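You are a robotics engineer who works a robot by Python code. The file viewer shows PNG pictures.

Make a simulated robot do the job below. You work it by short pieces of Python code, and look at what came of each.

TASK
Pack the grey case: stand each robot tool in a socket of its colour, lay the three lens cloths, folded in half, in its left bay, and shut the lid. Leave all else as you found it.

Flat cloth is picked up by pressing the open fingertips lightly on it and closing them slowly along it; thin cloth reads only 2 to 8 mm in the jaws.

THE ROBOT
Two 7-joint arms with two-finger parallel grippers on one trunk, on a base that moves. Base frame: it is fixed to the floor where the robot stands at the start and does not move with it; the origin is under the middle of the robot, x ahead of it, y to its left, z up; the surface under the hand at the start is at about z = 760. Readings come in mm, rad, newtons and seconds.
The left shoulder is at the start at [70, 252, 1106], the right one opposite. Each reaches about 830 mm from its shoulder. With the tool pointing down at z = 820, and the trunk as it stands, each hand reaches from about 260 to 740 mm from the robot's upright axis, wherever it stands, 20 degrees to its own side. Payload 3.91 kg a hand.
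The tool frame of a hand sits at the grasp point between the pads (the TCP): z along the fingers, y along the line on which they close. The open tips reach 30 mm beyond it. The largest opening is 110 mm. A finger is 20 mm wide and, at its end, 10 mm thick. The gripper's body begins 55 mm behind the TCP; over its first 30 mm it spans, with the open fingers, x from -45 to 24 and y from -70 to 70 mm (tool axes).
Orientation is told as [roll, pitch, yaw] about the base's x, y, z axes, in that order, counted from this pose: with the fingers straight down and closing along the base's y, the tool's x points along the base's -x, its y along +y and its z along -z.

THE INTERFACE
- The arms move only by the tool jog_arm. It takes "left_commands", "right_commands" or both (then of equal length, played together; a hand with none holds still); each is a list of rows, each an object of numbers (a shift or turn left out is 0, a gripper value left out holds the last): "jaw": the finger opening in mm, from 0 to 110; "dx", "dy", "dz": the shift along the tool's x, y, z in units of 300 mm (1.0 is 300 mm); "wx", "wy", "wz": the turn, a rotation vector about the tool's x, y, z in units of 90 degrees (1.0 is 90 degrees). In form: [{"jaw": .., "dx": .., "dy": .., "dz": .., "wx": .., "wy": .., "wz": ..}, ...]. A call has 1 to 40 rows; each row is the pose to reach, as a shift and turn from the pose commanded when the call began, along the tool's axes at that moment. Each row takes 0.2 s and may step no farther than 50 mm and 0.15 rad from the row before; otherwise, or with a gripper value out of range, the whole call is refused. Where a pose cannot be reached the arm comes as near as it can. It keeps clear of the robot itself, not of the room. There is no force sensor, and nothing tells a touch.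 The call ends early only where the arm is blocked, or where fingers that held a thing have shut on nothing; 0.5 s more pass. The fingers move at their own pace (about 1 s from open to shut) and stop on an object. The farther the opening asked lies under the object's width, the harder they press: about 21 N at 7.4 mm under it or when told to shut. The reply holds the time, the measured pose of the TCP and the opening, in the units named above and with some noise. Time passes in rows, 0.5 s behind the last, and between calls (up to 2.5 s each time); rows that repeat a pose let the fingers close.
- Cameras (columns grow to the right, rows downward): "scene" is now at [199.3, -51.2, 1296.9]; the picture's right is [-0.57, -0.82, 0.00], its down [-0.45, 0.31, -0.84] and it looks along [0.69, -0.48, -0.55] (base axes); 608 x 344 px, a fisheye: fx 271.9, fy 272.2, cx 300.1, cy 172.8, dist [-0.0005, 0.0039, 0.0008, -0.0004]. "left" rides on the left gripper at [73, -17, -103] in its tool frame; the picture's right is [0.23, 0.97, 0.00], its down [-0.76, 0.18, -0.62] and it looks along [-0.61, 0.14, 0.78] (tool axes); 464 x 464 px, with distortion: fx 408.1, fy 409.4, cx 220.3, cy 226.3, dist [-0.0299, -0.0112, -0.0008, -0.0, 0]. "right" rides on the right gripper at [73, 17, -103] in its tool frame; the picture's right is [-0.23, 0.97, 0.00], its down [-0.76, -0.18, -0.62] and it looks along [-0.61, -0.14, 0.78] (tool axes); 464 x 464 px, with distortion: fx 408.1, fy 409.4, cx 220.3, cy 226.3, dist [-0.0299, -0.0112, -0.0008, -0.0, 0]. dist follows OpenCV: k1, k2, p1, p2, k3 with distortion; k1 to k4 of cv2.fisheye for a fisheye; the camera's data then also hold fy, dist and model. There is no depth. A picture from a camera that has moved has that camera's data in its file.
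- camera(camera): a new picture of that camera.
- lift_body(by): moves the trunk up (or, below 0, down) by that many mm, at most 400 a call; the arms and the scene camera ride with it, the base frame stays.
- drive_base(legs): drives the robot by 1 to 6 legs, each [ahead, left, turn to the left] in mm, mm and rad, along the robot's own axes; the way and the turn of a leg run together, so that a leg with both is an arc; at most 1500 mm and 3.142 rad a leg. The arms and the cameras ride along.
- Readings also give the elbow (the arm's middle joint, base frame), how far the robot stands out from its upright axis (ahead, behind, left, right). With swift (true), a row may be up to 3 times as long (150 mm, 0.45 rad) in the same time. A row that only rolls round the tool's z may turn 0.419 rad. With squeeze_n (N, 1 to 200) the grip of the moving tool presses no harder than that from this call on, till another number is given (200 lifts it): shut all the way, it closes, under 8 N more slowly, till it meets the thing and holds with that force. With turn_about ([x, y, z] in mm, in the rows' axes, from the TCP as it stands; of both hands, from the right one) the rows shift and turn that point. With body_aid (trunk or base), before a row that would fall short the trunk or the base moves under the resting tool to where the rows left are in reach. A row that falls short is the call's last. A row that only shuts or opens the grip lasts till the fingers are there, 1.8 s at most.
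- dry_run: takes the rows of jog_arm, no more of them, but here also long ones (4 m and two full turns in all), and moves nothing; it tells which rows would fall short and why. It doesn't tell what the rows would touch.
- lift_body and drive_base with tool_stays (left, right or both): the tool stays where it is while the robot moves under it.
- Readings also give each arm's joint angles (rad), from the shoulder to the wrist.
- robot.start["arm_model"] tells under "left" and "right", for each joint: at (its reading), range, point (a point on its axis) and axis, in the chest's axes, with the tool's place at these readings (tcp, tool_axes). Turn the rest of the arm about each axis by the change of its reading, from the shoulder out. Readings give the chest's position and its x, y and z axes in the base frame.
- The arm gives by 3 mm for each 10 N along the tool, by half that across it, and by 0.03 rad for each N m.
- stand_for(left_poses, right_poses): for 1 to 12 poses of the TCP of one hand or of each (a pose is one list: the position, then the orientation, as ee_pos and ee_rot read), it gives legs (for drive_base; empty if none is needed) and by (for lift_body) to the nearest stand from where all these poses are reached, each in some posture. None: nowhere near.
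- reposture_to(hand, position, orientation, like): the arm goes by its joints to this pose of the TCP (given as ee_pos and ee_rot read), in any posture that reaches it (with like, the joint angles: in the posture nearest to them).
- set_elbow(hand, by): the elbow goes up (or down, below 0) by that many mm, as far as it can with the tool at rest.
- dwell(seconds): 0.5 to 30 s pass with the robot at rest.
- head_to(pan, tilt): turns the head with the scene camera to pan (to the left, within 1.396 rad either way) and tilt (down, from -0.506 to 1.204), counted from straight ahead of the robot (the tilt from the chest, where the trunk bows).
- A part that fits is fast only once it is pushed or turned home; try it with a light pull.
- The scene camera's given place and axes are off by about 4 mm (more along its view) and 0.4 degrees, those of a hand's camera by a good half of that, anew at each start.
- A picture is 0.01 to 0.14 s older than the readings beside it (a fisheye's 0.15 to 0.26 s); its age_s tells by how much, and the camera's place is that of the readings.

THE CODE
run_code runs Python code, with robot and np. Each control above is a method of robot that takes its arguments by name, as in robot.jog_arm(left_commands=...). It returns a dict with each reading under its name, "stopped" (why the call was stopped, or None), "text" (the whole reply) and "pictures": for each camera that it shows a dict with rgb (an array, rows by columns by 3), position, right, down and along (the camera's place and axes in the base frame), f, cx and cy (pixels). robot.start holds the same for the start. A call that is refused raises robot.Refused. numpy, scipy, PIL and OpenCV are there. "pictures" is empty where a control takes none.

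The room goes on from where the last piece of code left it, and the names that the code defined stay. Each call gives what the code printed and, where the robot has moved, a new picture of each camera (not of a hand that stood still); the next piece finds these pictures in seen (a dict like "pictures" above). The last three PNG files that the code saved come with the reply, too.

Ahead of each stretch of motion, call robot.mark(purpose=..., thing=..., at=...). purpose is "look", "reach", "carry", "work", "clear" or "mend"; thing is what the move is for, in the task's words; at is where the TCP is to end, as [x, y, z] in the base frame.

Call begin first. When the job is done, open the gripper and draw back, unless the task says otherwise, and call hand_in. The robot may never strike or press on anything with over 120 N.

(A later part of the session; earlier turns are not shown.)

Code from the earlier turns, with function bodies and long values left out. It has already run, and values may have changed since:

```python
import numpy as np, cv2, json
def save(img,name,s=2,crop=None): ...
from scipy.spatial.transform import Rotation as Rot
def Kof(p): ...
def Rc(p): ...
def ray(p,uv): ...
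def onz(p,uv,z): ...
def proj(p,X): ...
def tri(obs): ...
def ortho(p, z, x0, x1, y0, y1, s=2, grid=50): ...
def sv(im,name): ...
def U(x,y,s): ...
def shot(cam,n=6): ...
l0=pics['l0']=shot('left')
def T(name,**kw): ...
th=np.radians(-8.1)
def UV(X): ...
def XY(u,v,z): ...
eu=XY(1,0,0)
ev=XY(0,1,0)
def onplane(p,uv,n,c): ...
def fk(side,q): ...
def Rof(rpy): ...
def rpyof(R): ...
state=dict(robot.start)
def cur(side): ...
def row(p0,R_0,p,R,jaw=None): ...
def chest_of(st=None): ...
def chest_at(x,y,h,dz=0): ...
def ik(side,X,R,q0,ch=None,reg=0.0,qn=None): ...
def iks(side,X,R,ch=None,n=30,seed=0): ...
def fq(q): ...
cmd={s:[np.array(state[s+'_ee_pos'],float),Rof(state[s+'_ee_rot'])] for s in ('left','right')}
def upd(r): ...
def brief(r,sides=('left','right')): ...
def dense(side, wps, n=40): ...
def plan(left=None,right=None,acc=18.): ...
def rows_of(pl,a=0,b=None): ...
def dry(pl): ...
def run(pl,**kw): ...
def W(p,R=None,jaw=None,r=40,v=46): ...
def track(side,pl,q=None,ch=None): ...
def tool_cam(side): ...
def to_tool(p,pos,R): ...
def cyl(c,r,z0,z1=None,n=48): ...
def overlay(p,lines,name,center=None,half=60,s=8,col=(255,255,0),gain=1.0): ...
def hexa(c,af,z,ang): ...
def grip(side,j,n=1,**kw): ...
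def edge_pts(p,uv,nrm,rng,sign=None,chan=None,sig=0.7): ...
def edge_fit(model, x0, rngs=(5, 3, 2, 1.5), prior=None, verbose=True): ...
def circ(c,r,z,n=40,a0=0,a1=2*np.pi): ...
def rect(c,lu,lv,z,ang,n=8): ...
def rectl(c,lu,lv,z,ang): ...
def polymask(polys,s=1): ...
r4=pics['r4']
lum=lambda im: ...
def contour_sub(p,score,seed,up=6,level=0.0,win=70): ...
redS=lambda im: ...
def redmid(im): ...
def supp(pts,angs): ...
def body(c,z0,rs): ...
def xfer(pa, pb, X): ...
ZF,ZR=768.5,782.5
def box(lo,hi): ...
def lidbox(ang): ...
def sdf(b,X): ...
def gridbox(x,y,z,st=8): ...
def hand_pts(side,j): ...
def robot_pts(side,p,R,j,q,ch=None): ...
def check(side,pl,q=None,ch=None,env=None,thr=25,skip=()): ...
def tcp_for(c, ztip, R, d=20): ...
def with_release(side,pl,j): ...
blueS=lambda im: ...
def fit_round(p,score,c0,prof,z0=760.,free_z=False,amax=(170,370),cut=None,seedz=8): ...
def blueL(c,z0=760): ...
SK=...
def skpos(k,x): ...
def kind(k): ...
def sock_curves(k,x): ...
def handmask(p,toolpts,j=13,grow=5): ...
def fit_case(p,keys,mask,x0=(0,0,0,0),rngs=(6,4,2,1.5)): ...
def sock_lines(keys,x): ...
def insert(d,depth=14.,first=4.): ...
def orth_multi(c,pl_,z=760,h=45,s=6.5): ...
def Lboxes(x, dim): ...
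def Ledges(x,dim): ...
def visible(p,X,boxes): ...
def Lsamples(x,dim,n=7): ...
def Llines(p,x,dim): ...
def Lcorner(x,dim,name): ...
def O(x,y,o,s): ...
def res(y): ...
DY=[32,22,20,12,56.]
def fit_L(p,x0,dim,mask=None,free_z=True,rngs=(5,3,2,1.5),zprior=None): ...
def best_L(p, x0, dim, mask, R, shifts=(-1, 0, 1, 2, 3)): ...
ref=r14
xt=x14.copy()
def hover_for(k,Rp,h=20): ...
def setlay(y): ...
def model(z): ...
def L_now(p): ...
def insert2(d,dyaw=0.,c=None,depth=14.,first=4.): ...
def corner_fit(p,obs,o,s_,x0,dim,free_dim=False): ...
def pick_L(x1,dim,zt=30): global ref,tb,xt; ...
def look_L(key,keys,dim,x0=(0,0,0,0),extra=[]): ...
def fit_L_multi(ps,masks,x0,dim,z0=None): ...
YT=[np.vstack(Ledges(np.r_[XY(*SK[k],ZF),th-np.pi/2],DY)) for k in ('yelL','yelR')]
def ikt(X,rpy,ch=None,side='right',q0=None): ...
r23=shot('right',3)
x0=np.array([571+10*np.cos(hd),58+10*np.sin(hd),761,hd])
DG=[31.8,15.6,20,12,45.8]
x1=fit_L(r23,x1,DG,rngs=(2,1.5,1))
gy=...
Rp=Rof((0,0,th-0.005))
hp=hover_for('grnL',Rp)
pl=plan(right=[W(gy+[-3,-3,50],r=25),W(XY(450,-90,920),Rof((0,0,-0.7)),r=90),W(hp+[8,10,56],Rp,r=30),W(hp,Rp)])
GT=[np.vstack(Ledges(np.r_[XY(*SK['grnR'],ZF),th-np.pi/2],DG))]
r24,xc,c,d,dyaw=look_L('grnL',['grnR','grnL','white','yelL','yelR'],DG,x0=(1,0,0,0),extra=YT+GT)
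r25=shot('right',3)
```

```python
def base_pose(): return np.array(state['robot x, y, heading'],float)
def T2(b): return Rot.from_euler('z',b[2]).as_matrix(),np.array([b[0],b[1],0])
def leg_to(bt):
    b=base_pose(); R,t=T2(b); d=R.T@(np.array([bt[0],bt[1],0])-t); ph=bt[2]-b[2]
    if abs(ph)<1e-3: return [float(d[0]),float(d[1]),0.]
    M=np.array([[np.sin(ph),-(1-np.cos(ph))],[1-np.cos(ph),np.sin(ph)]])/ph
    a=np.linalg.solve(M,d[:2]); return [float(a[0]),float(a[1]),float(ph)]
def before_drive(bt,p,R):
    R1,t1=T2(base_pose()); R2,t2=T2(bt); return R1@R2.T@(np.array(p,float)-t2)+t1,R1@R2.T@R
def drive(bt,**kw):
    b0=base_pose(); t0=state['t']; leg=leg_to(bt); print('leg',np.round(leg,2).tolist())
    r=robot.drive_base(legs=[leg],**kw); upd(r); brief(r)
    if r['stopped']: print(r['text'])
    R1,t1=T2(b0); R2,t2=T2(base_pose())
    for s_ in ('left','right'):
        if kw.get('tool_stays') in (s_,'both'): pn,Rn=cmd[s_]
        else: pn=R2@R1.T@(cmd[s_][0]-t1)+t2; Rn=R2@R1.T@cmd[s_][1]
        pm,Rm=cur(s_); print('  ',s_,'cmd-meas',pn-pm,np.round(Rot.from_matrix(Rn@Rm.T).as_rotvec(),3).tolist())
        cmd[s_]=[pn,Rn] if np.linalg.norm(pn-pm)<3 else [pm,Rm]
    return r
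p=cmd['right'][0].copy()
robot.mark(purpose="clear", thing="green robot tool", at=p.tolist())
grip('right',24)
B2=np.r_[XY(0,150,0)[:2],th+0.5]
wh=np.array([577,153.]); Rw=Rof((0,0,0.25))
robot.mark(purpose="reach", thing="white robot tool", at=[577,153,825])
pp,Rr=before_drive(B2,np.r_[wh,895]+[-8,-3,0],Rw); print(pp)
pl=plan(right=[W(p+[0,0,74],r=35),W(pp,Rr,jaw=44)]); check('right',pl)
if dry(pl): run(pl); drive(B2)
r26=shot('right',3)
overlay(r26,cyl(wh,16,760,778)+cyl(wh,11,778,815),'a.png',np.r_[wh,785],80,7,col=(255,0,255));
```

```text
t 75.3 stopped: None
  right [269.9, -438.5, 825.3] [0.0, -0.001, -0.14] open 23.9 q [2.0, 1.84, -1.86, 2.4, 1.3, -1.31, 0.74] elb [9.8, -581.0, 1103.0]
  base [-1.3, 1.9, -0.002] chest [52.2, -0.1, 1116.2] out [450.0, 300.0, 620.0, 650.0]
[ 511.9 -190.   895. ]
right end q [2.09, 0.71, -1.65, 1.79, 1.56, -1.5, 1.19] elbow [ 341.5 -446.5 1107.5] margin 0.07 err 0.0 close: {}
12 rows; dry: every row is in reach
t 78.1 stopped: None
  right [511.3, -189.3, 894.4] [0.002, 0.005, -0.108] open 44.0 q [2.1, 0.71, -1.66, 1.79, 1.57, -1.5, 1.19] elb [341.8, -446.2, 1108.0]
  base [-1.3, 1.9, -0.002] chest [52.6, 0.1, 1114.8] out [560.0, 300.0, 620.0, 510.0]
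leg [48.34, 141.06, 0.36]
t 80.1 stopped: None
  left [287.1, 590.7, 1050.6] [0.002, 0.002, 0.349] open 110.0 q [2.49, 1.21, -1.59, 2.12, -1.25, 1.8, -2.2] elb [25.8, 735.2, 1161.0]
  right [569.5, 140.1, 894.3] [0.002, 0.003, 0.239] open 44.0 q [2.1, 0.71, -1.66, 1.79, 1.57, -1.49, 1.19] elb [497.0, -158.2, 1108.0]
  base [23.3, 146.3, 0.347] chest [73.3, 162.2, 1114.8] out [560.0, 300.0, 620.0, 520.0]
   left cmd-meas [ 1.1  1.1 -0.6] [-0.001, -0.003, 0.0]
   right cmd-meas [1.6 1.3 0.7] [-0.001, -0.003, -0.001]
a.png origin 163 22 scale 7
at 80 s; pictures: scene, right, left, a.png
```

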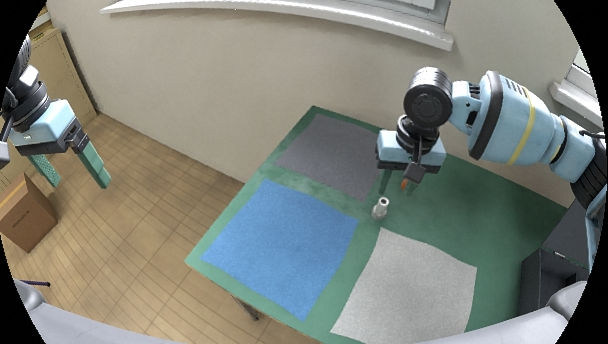

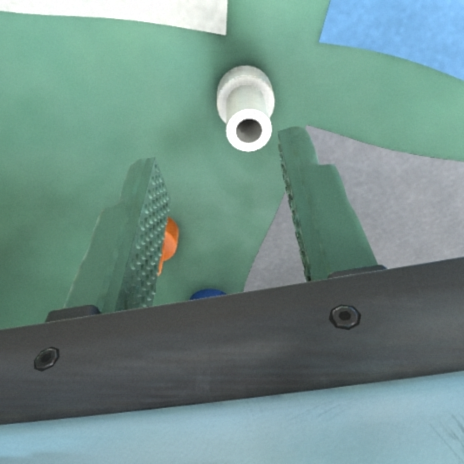

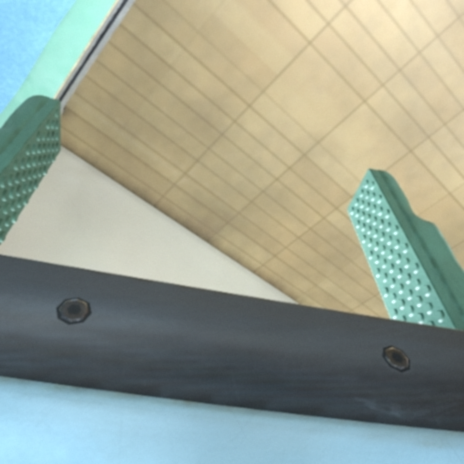

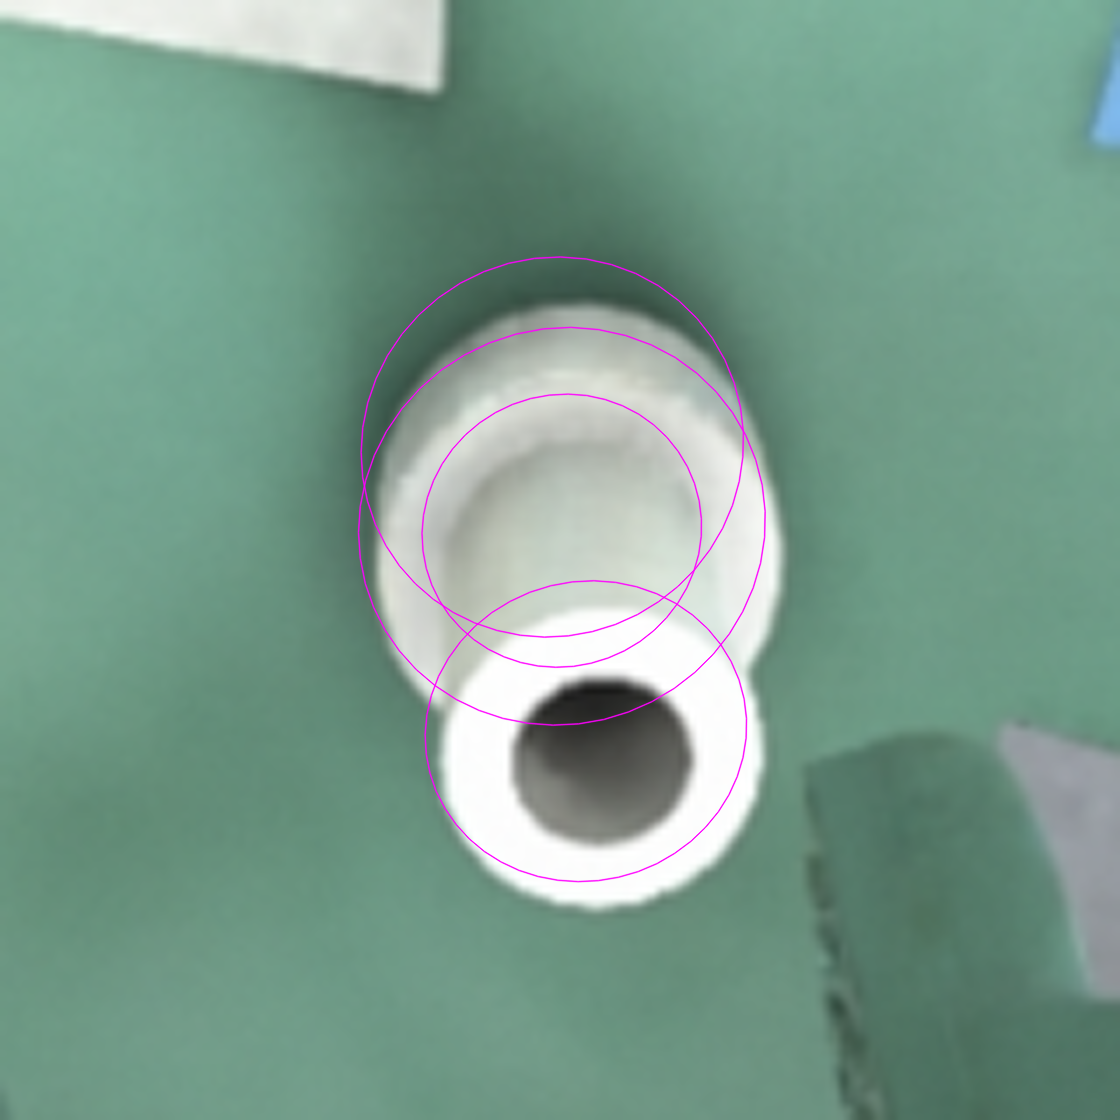

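```python
whiteS=lambda im: im[...,0]-0.85*im[...,1]+4
def cam_az(p,c): d=p['position'][:2]-np.array(c[:2]); return np.arctan2(d[1],d[0])
def fit_white(p,x0,mask=None,rngs=(8,5,3,2),free=True,fixz=False):
    a=cam_az(p,x0)
    def model(y):
        z=x0[2] if fixz else y[2]
        hb,H,rt=(y[3],y[4],y[5]) if free else x0[3:6]
        return [(p,*circ(y,16,z,30,a-1.35,a+1.35),mask,1,lambda im:im[...,0]),(p,*circ(y,16,z+hb,8,a+1.3,a+2.0),mask,1,lambda im:im[...,0]),(p,*circ(y,16,z+hb,8,a-2.0,a-1.3),mask,1,lambda im:im[...,0]),
                (p,*circ(y,rt,z+H,24,a+1.7,a+4.58),mask,1,lambda im:im[...,0])]
    y=edge_fit(model,x0,rngs,prior=lambda y:np.array([(y[2]-x0[2])*.02,(y[3]-x0[3])*.05,(y[4]-x0[4])*.01,(y[5]-x0[5])*.01])); print(np.round(y,2).tolist()); return y
def whiteL(y): return cyl(y,16,y[2],y[2]+y[3])+cyl(y,y[5],y[2]+y[3],y[2]+y[4])
yw=fit_white(r26,np.array([580,155.5,760,19,52,11.]))
overlay(r26,whiteL(yw),'a.png',np.r_[wh,785],70,7,col=(255,0,255));
for n,q in (('white FL',(226,35)),('blue FR',(319,42)),('grey NR',(306,125))): print(n,onz(r26,q,761))
```

```text
n 74 med res 0.09
[580.06, 154.51, 762.47, 15.73, 50.04, 11.2]
a.png origin 173 32 scale 7
white FL [548.6 143.4 761. ]
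blue FR [551.5 194.5 761. ]
grey NR [600.1 194.  761. ]
at 80 s; pictures: a.png
```

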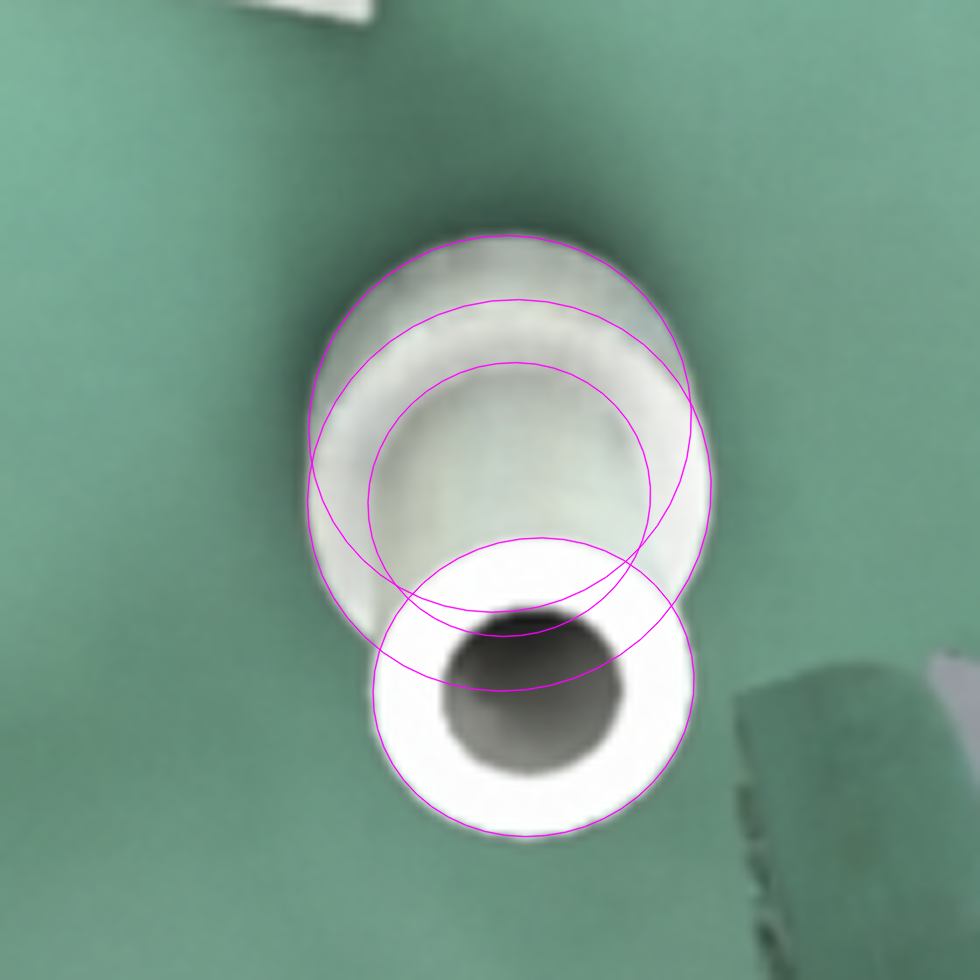

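```python
gw=np.array([580.3,154.4,818.]); Rw=cmd['right'][1]
dc=cmd['right'][0]-cur('right')[0]
pl=plan(right=[W(gw+dc+[0,0,38],jaw=40,r=10,v=26),W(gw+dc,v=16)]); check('right',pl); run(pl)
r27=shot('right',3)
yw2=fit_white(r27,yw,handmask(r27,[],40,2),rngs=(5,3,2))
off=Rw.T@(np.r_[yw2[:2],0]-np.r_[cur('right')[0][:2],0]); print(off)
a=overlay(r27,whiteL(yw2),None,np.r_[yw[:2],790],90,5,col=(255,0,255))
if np.abs(off).max()<3.5:
    grip('right',0,squeeze_n=20)
    r28=shot('right',3)
    y0=yw2.copy(); y0[2]=0.5*(yw[2]+yw2[2])-0.5
    yw3=fit_white(r28,y0,handmask(r28,[],22,2),rngs=(6,4,2),free=False,fixz=True); yw3[2:]=y0[2:]
    a=np.hstack([a,overlay(r28,whiteL(yw3),None,np.r_[yw[:2],790],90,5,col=(255,0,255))])
sv(a,'a.png')
```

```text
right end q [1.98, 0.64, -1.72, 1.67, 1.47, -1.37, 1.16] elbow [ 501.5 -135.5 1072. ] margin 0.53 err 0.0 close: {}
t 81.4 stopped: None
  right [580.0, 156.0, 817.8] [0.002, 0.003, 0.239] open 40.0 q [1.96, 0.64, -1.7, 1.68, 1.46, -1.39, 1.16] elb [500.0, -135.9, 1068.1]
  base [23.3, 146.7, 0.349] chest [73.1, 163.6, 1114.8] out [580.0, 300.0, 620.0, 500.0]
n 74 med res 0.15
[580.6, 155.16, 760.38, 16.58, 51.2, 11.17]
[-0.4 -1.   0. ]
t 82.2 stopped: None
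  right [580.1, 156.2, 817.6] [0.002, 0.003, 0.239] open 21.4 q [1.98, 0.64, -1.72, 1.68, 1.47, -1.38, 1.16] elb [500.9, -135.0, 1071.0]
  base [23.3, 146.7, 0.349] chest [73.1, 163.6, 1115.0] out [580.0, 300.0, 620.0, 500.0]
n 50 med res 0.19
[580.46, 156.54, 760.92, 16.58, 51.2, 11.17]
at 82 s; pictures: scene, right, a.png
```

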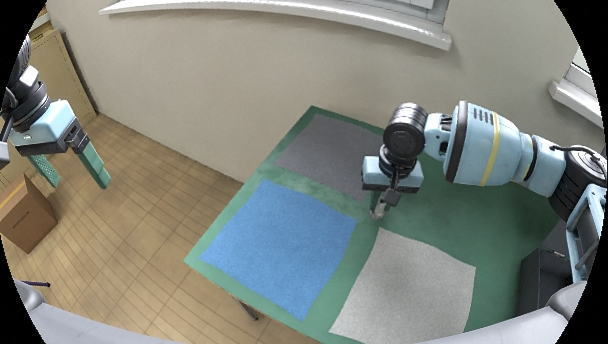

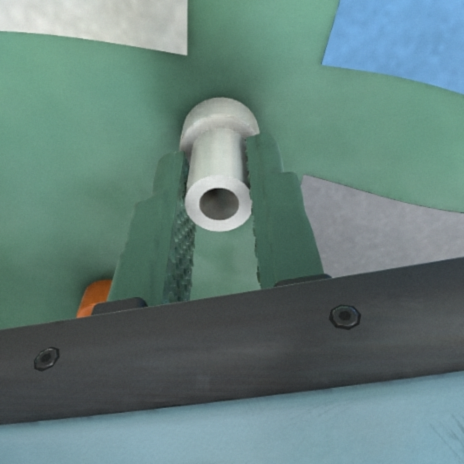

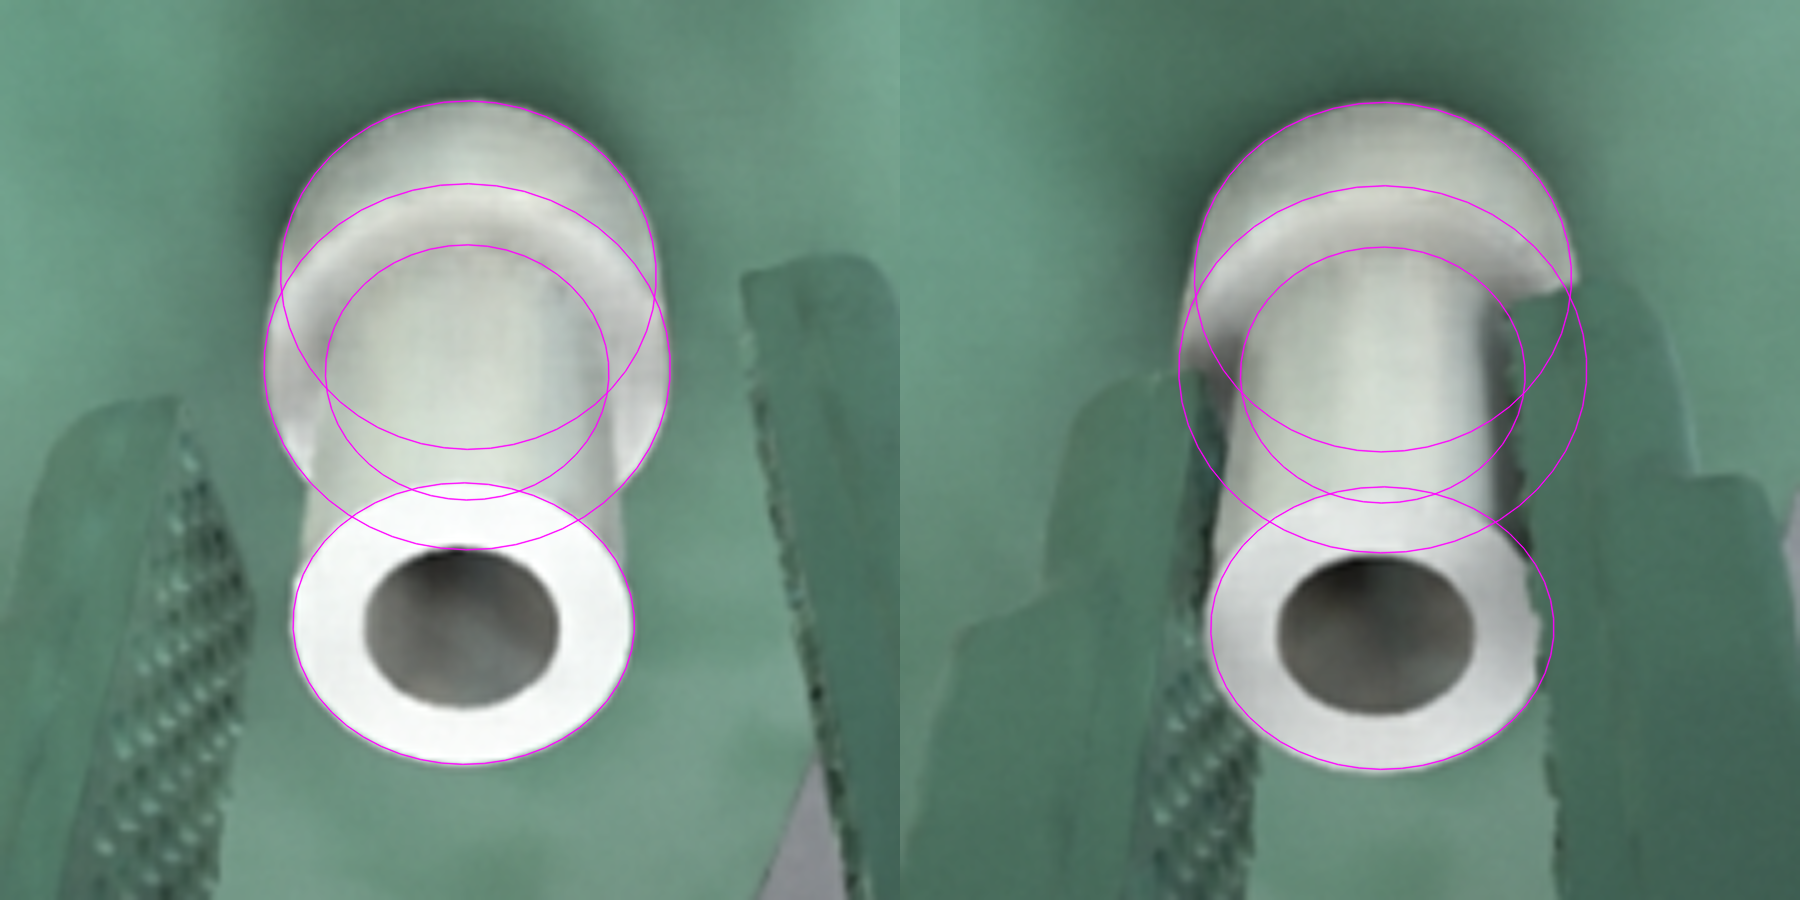

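```python
ref=r28; tb=yw3[:3].copy(); TL=whiteL(yw3)
Rp=Rof((0,0,th)); hp=hover_for('white',Rp)
robot.mark(purpose="carry", thing="white robot tool to the white socket", at=(hp-[0,0,34]).tolist())
pl=plan(right=[W(cmd['right'][0]+[0,-3,55],r=25),W([510,-130,922],Rof((0,0,0.1)),r=120),W([420,-390,922],Rof((0,0,-0.05)),r=80),W(hp+[8,10,56],Rp,r=30),W(hp,Rp)])
check('right',pl,thr=30)
def look_R(key,keys,x0=(0,0,0,0),extra=[],rngs=(6,4,2,1.5)):
    p_=shot('right',3); tl=[xfer(ref,p_,l) for l in TL]
    mask=handmask(p_,[np.vstack(tl)]+extra,j=state['right_opening'],grow=3)
    xc=fit_case(p_,keys,mask,x0,rngs)
    c=xfer(ref,p_,tb); d=skpos(key,xc)-c; print('tool',c,'shift',d)
    overlay(p_,tl+[(l,(0,255,255)) for l in sock_lines(keys,xc)],'a.png',(232,130),232,3.2,col=(255,0,255),gain=1.2)
    return p_,xc,c,d
if dry(pl):
    run(pl)
    r29,xc,c,d=look_R('white',['white','grnR','yelR','orange'],extra=YT+GT,rngs=(10,6,3,2,1.5))
```

```text
tool in hand [-0.4  0.2 56.7]
right end q [2.24, 2.44, -1.71, 1.55, 1.45, -1.53, -0.39] elbow [  39.8 -370.1 1065.3] margin 0.13 err 0.0 close: {('finger', 'wallR'): (27, 20)}
21 rows; dry: every row is in reach
t 86.8 stopped: None
  right [287.8, -551.3, 859.6] [0.004, 0.004, -0.137] open 21.4 q [2.22, 2.44, -1.7, 1.54, 1.47, -1.53, -0.4] elb [39.9, -370.1, 1068.2]
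  base [23.3, 146.7, 0.349] chest [73.3, 163.6, 1112.9] out [450.0, 300.0, 620.0, 810.0]
n 48 med res 0.14
case [-1.87, 1.211, -2.096, -0.002]
tool [ 288.3 -551.7  802.7] shift [ -0.4   2.2 -22.3]
a.png origin 0 0 scale 3.2
at 87 s; pictures: scene, right, a.png
```

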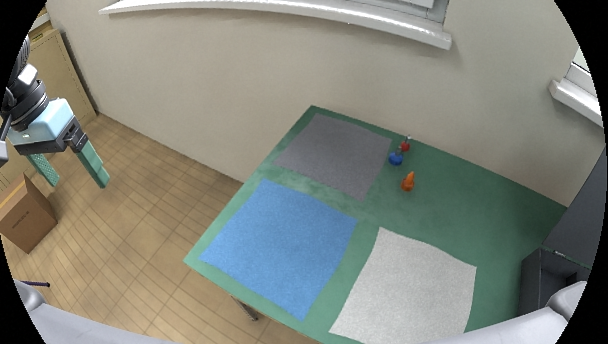

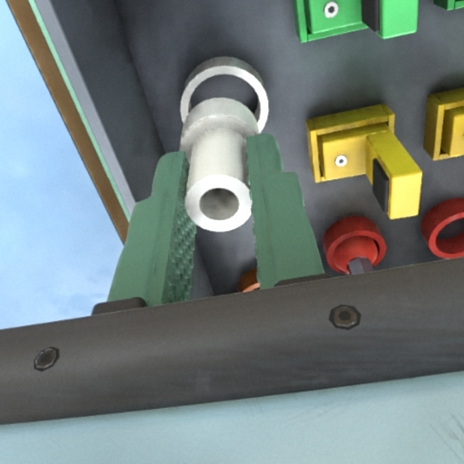

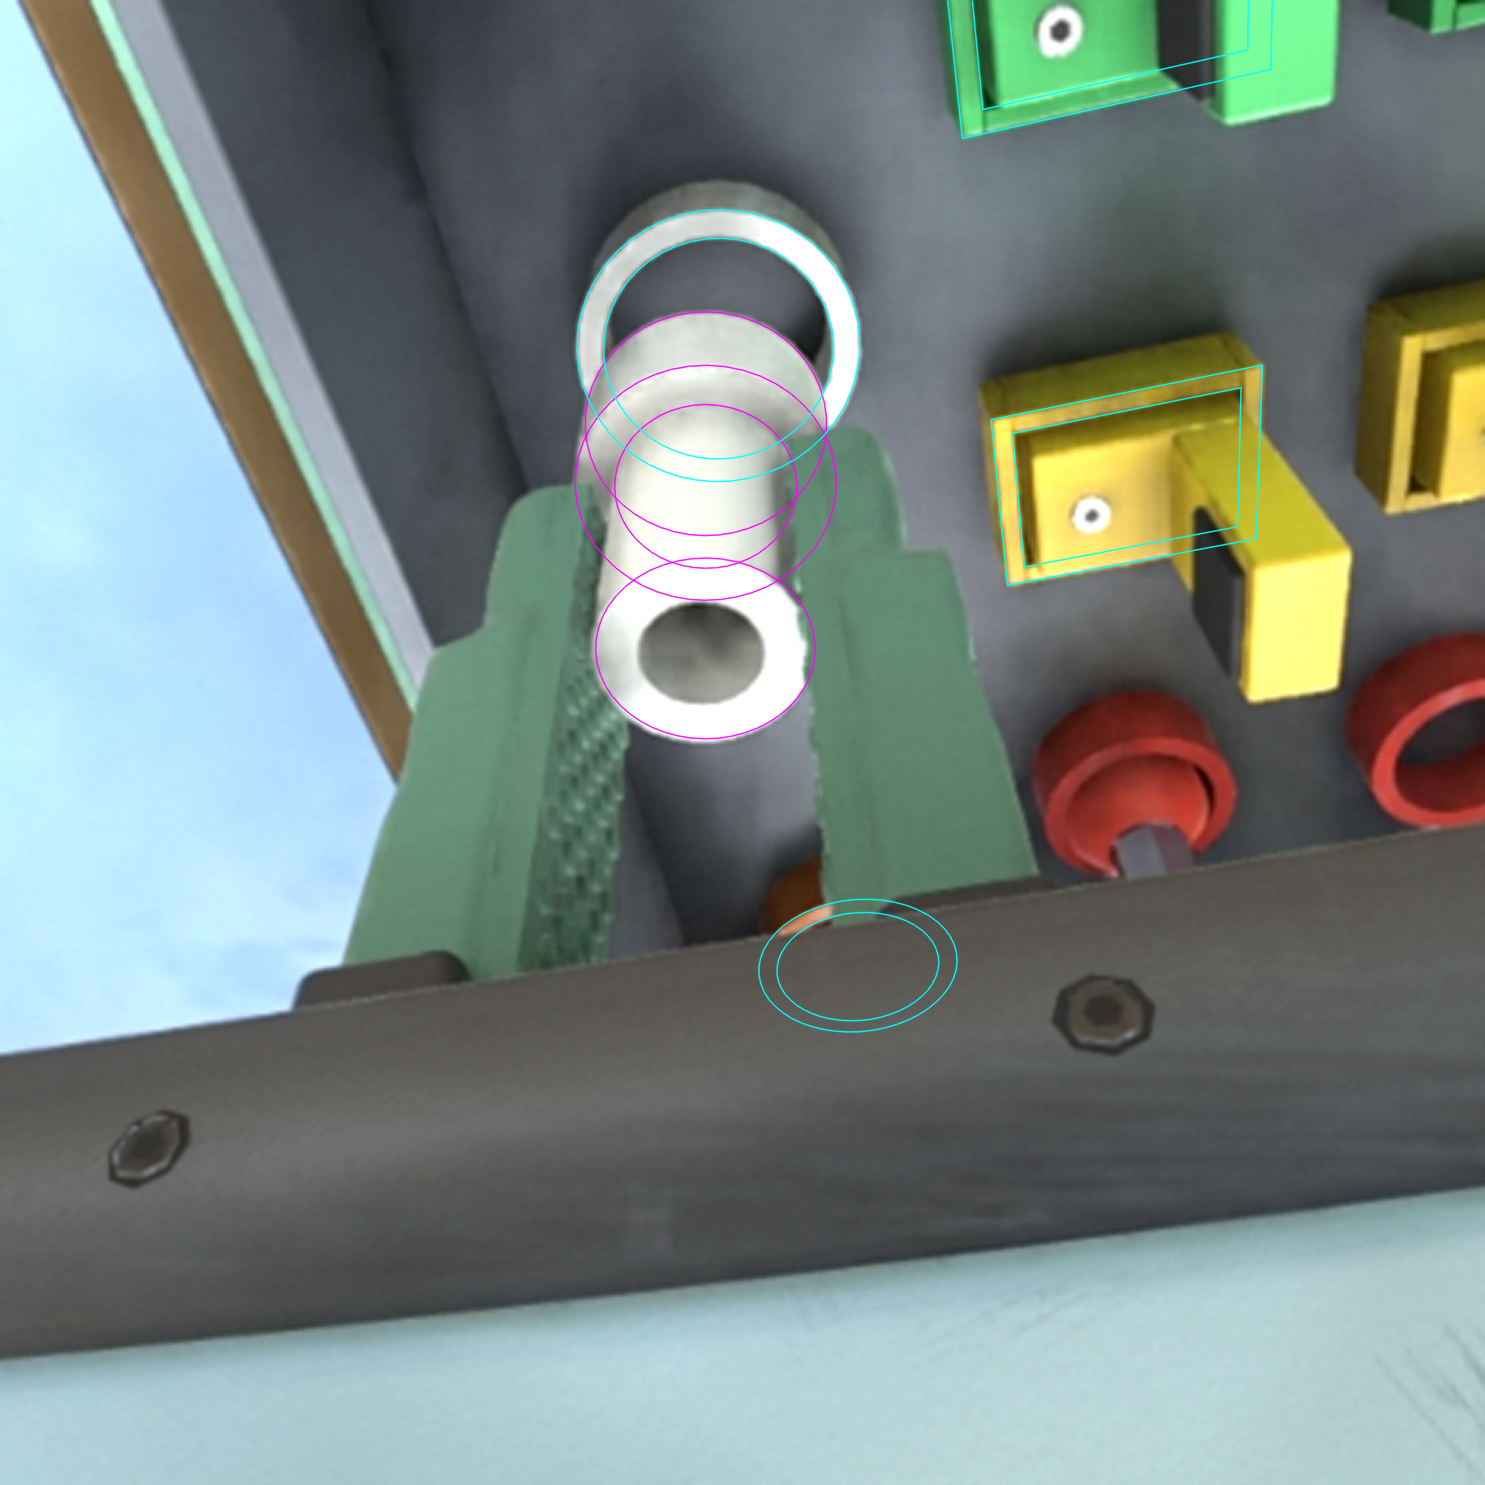

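```python
def upright(k,dim,hd): 
    b=Lboxes(np.r_[XY(*SK[k],ZF),hd],dim)[1]; return gridbox((-b[2][0],b[2][0]),(-b[2][1],b[2][1]),(-b[2][2],b[2][2]))@b[1].T+b[0]
def stem(k): return np.vstack(cyl(XY(*SK[k],0),9,ZR+4,ZF+52))
EX=[upright('yelL',DY,th-np.pi/2),upright('yelR',DY,th-np.pi/2),upright('grnR',DG,th-np.pi/2),upright('grnL',DG,th+np.pi/2),stem('redR'),stem('blueR')]
r29,xc2,c,d2=look_R('white',['white','grnR','yelR','yelL','redR','redL'],x0=xc,extra=EX,rngs=(2,1.5,1))
if np.abs(d2-d).max()<1.5:
    ok=insert2(d2)
    r30=shot('right',3); overlay(r30,[xfer(ref,r30,l) for l in TL[1:]],'a.png',(220,150),100,5,col=(255,0,255));
```

```text
n 195 med res 0.2
case [-2.12, 1.516, -1.562, 0.0]
tool [ 288.3 -551.7  802.7] shift [ -0.6   2.2 -21.8]
a.png origin 0 0 scale 3.2
t 88.0 stopped: None
  right [288.0, -549.1, 833.6] [0.004, 0.004, -0.137] open 21.4 q [2.25, 2.44, -1.78, 1.54, 1.45, -1.47, -0.39] elb [40.0, -368.8, 1059.1]
  base [23.3, 146.7, 0.349] chest [73.4, 163.5, 1112.8] out [450.0, 300.0, 620.0, 800.0]
held up by -0.2
t 88.7 stopped: None
  right [287.4, -549.3, 823.7] [0.004, 0.004, -0.137] open 21.4 q [2.26, 2.44, -1.8, 1.53, 1.44, -1.45, -0.4] elb [42.1, -368.9, 1055.0]
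  base [23.3, 146.7, 0.349] chest [73.4, 163.6, 1112.8] out [450.0, 300.0, 620.0, 800.0]
held up by -0.1
a.png origin 120 50 scale 5
at 89 s; pictures: scene, right, a.png
```

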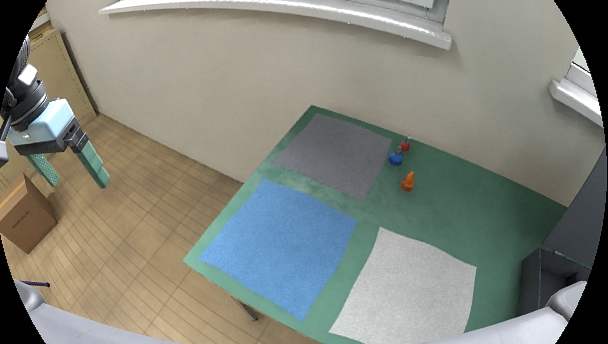

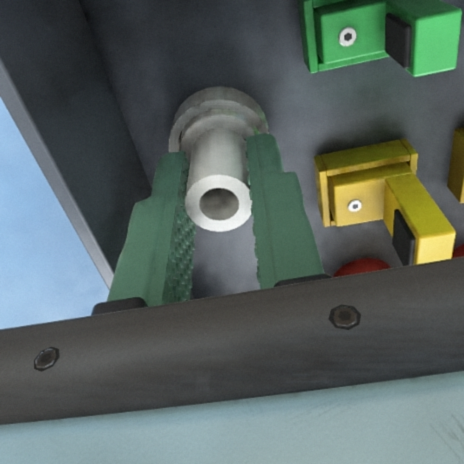

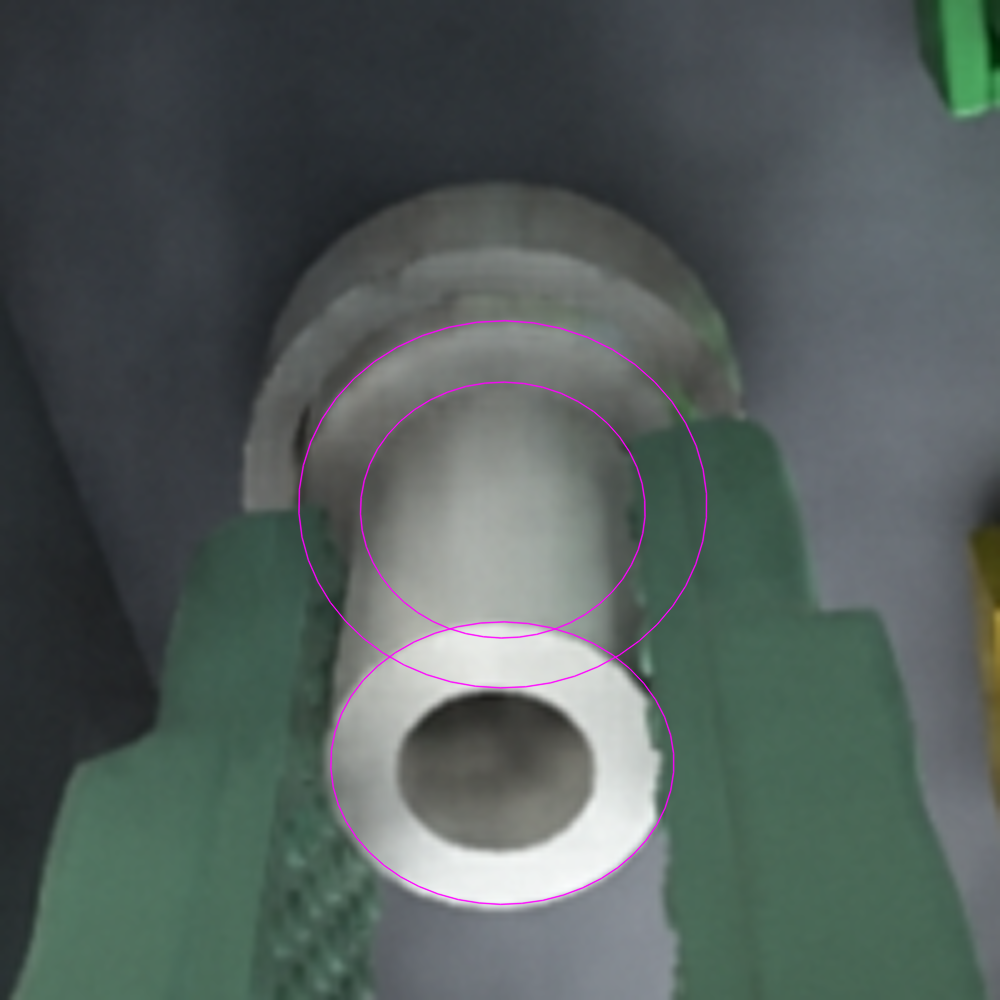

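```python
p=cmd['right'][0].copy()
robot.mark(purpose="clear", thing="white robot tool", at=p.tolist())
grip('right',32)
og=np.array([683.5,95.]); Ro=Rof((0,0,0.25))
robot.mark(purpose="reach", thing="orange robot tool", at=[683,95,812])
pl=plan(right=[W(p+[2,3,76],r=35),W([420,-390,902],Rof((0,0,-0.05)),r=80),W([525,-110,902],Rof((0,0,0.1)),jaw=38,r=100),W([672,85,892],Ro,r=25),W(np.r_[og,868]+[-3,-1,0],Ro)])
check('right',pl,thr=30)
if dry(pl): run(pl)
r31=shot('right',3)
overlay(r31,cyl(og,16,761,778)+cyl(og,9,778,795)+cyl(og,2,815),'a.png',np.r_[og,785],80,7,col=(255,0,255));
ims=[overlay(p_,cyl(og,16,761,778)+cyl(og,9,778,795)+cyl(og,2,815),None,np.r_[og,785],h,600/(2*h)) for p_,h in ((r23,45),(l0,25),(shot('scene',6),15))]
sv(np.hstack([cv2.resize(i,(600,600)) for i in ims]),'b.png')
```

```text
t 89.2 stopped: None
  right [287.4, -549.2, 823.6] [0.004, 0.004, -0.137] open 32.2 q [2.26, 2.44, -1.8, 1.53, 1.44, -1.45, -0.4] elb [42.1, -368.9, 1055.0]
  base [23.3, 146.7, 0.349] chest [73.3, 163.6, 1112.9] out [450.0, 300.0, 620.0, 800.0]
right end q [2.09, 0.69, -1.72, 1.38, 1.6, -1.43, 0.78] elbow [ 499.  -152.1 1100.2] margin 0.13 err 0.0 close: {('finger', 'wallR'): (9, 0)}
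21 rows; dry: every row is in reach
t 93.9 stopped: None
  right [679.1, 94.5, 866.7] [0.003, 0.002, 0.251] open 38.4 q [2.1, 0.7, -1.74, 1.38, 1.61, -1.42, 0.78] elb [498.9, -152.0, 1102.0]
  base [23.3, 146.7, 0.349] chest [73.3, 163.6, 1113.7] out [650.0, 300.0, 620.0, 520.0]
a.png origin 139 38 scale 7
at 94 s; pictures: scene, right, a.png, b.png
```

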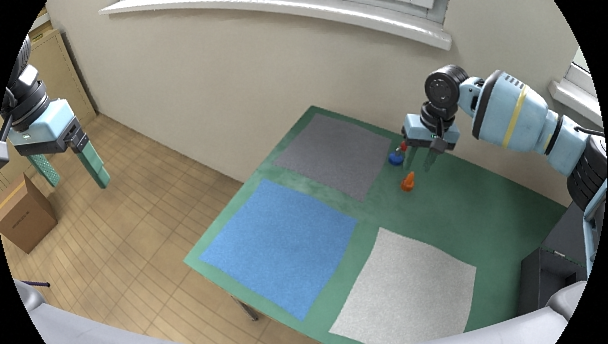

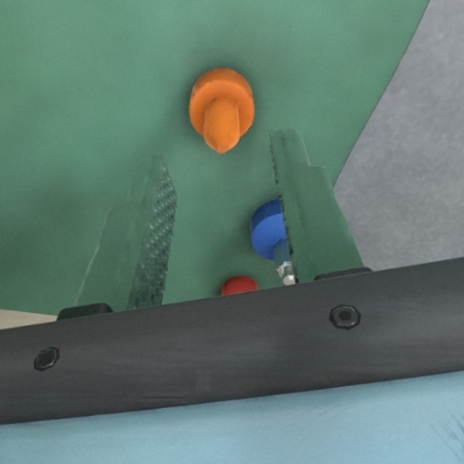

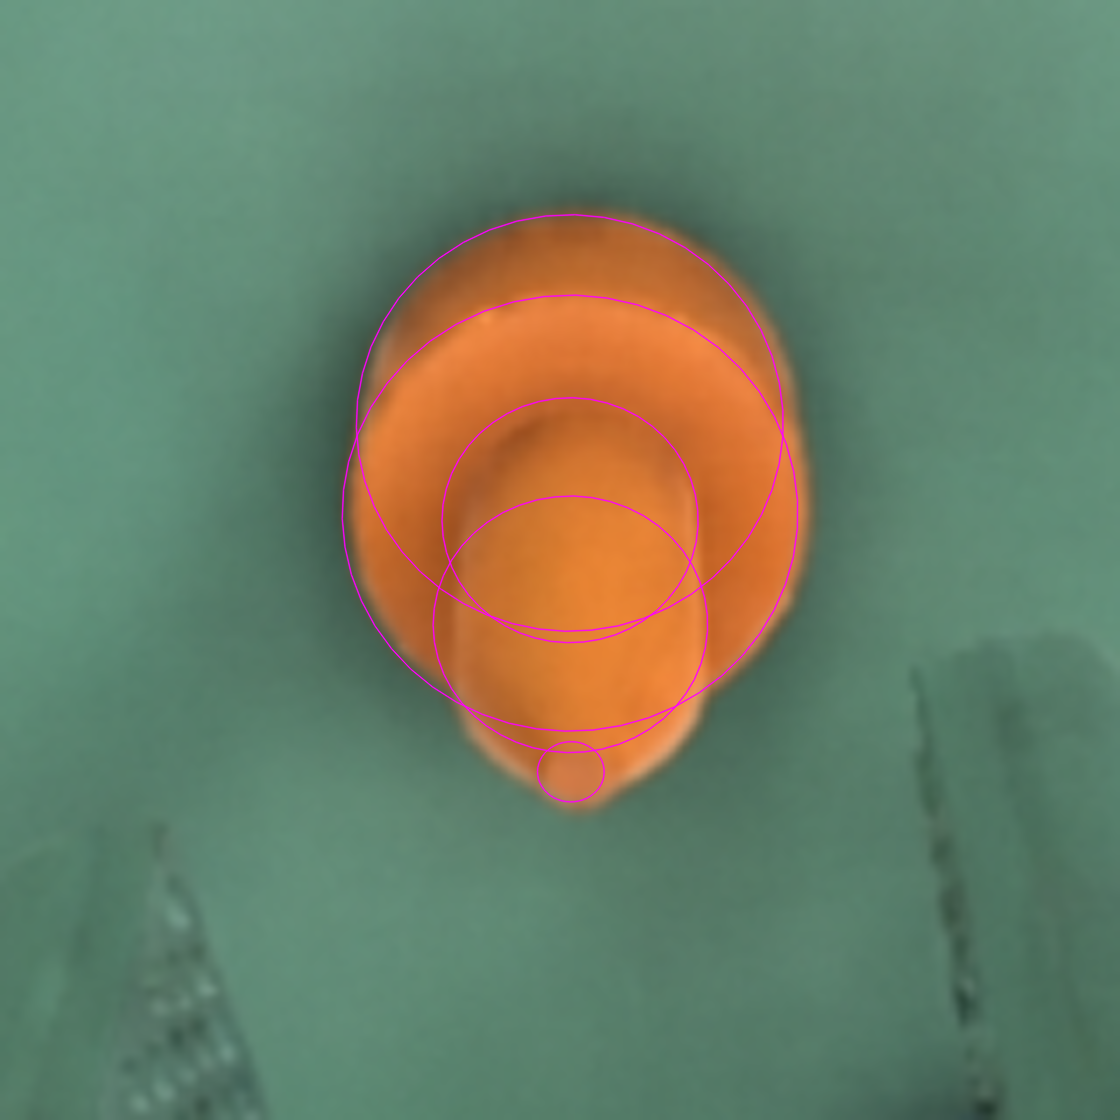

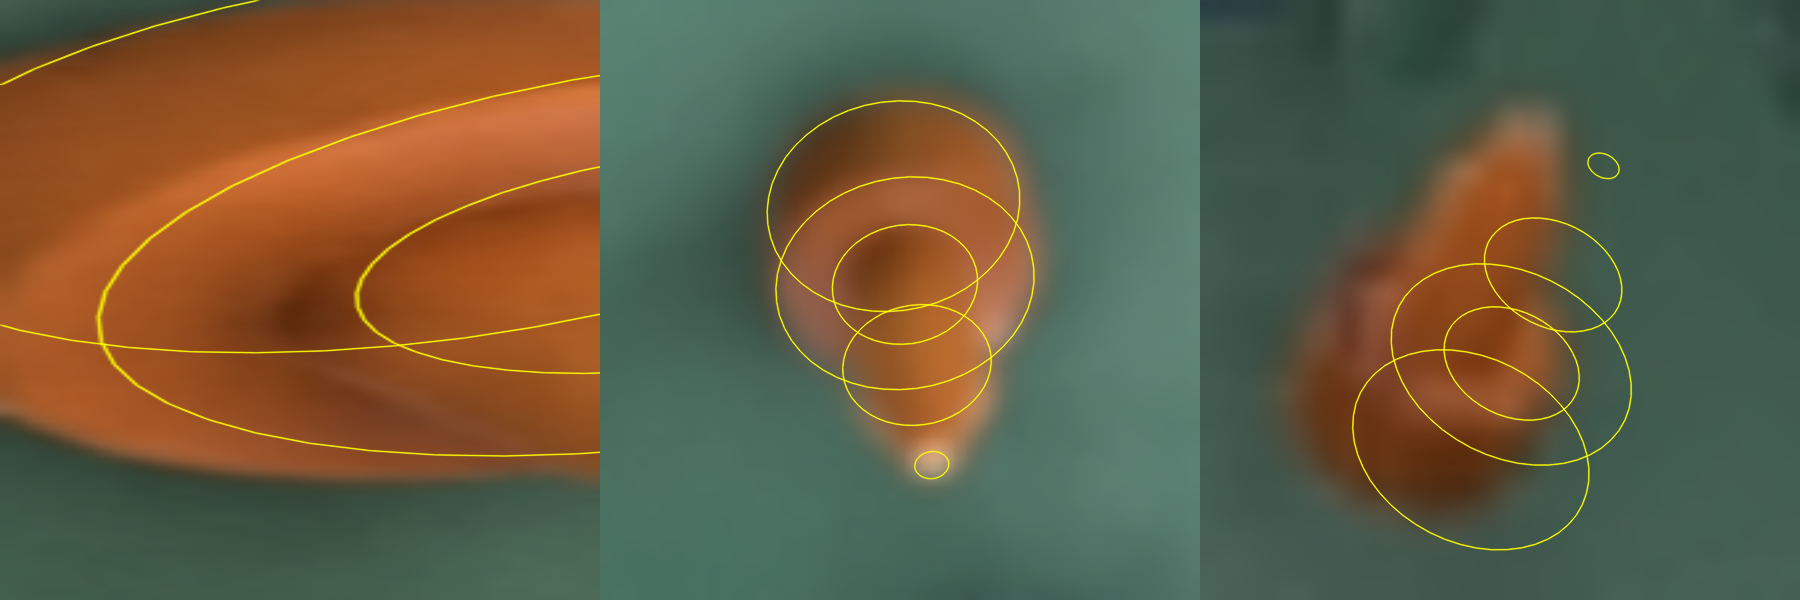

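```python
orS=lambda im:(im[...,0]-im[...,1])-12
OP=[(16,0),(16,16.5)]
xo=fit_round(r31,orS,og,OP,z0=761,free_z=True,amax=(165,375))
go=np.r_[xo[:2],xo[2]+51.5]; dc=cmd['right'][0]-cur('right')[0]; print(dc)
pl=plan(right=[W(go+dc+[0,0,35],r=8,v=20),W(go+dc,v=16)]); check('right',pl); run(pl)
r32=shot('right',3)
xo2=fit_round(r32,orS,xo,OP,z0=761,free_z=True,amax=(175,365))
orL=lambda x: cyl(x,16,x[2],x[2]+16.5)+cyl(x,8,x[2]+17,x[2]+40)+cyl(x,2,x[2]+54)
off=Ro.T@(np.r_[xo2[:2],0]-np.r_[cur('right')[0][:2],0]); print(off)
a=overlay(r32,orL(xo2),None,np.r_[xo[:2],790],90,5,col=(255,0,255))
if np.abs(off).max()<3.5:
    grip('right',0,squeeze_n=20)
    r33=shot('right',3); z0=0.5*(xo[2]+xo2[2])
    xo3=np.r_[fit_round(r33,orS,xo2,OP,z0=z0,amax=(205,340),cut=133),z0]
    a=np.hstack([a,overlay(r33,orL(xo3),None,np.r_[xo[:2],790],90,5,col=(255,0,255))])
sv(a,'a.png')
```

```text
fit [681.82, 95.66, 765.5] rms 0.17
[ 1.4 -0.5  1.3]
right end q [2.02, 0.66, -1.76, 1.33, 1.58, -1.34, 0.77] elbow [ 500.3 -143.1 1079.7] margin 0.6 err 0.0 close: {}
t 95.3 stopped: None
  right [681.6, 95.1, 816.9] [0.002, 0.004, 0.251] open 38.4 q [2.02, 0.66, -1.77, 1.33, 1.58, -1.33, 0.77] elb [500.1, -142.9, 1080.1]
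  base [23.3, 146.7, 0.349] chest [73.1, 163.6, 1114.5] out [650.0, 300.0, 620.0, 510.0]
fit [682.44, 95.09, 762.93] rms 0.19
[-0.8 -0.2  0. ]
t 96.1 stopped: None
  right [681.8, 95.1, 817.0] [0.002, 0.004, 0.251] open 14.6 q [2.02, 0.66, -1.77, 1.33, 1.58, -1.33, 0.77] elb [500.1, -142.9, 1080.1]
  base [23.3, 146.7, 0.349] chest [73.1, 163.6, 1114.5] out [650.0, 300.0, 620.0, 510.0]
fit [682.01, 95.42] rms 0.14
at 96 s; pictures: scene, right, a.png
```

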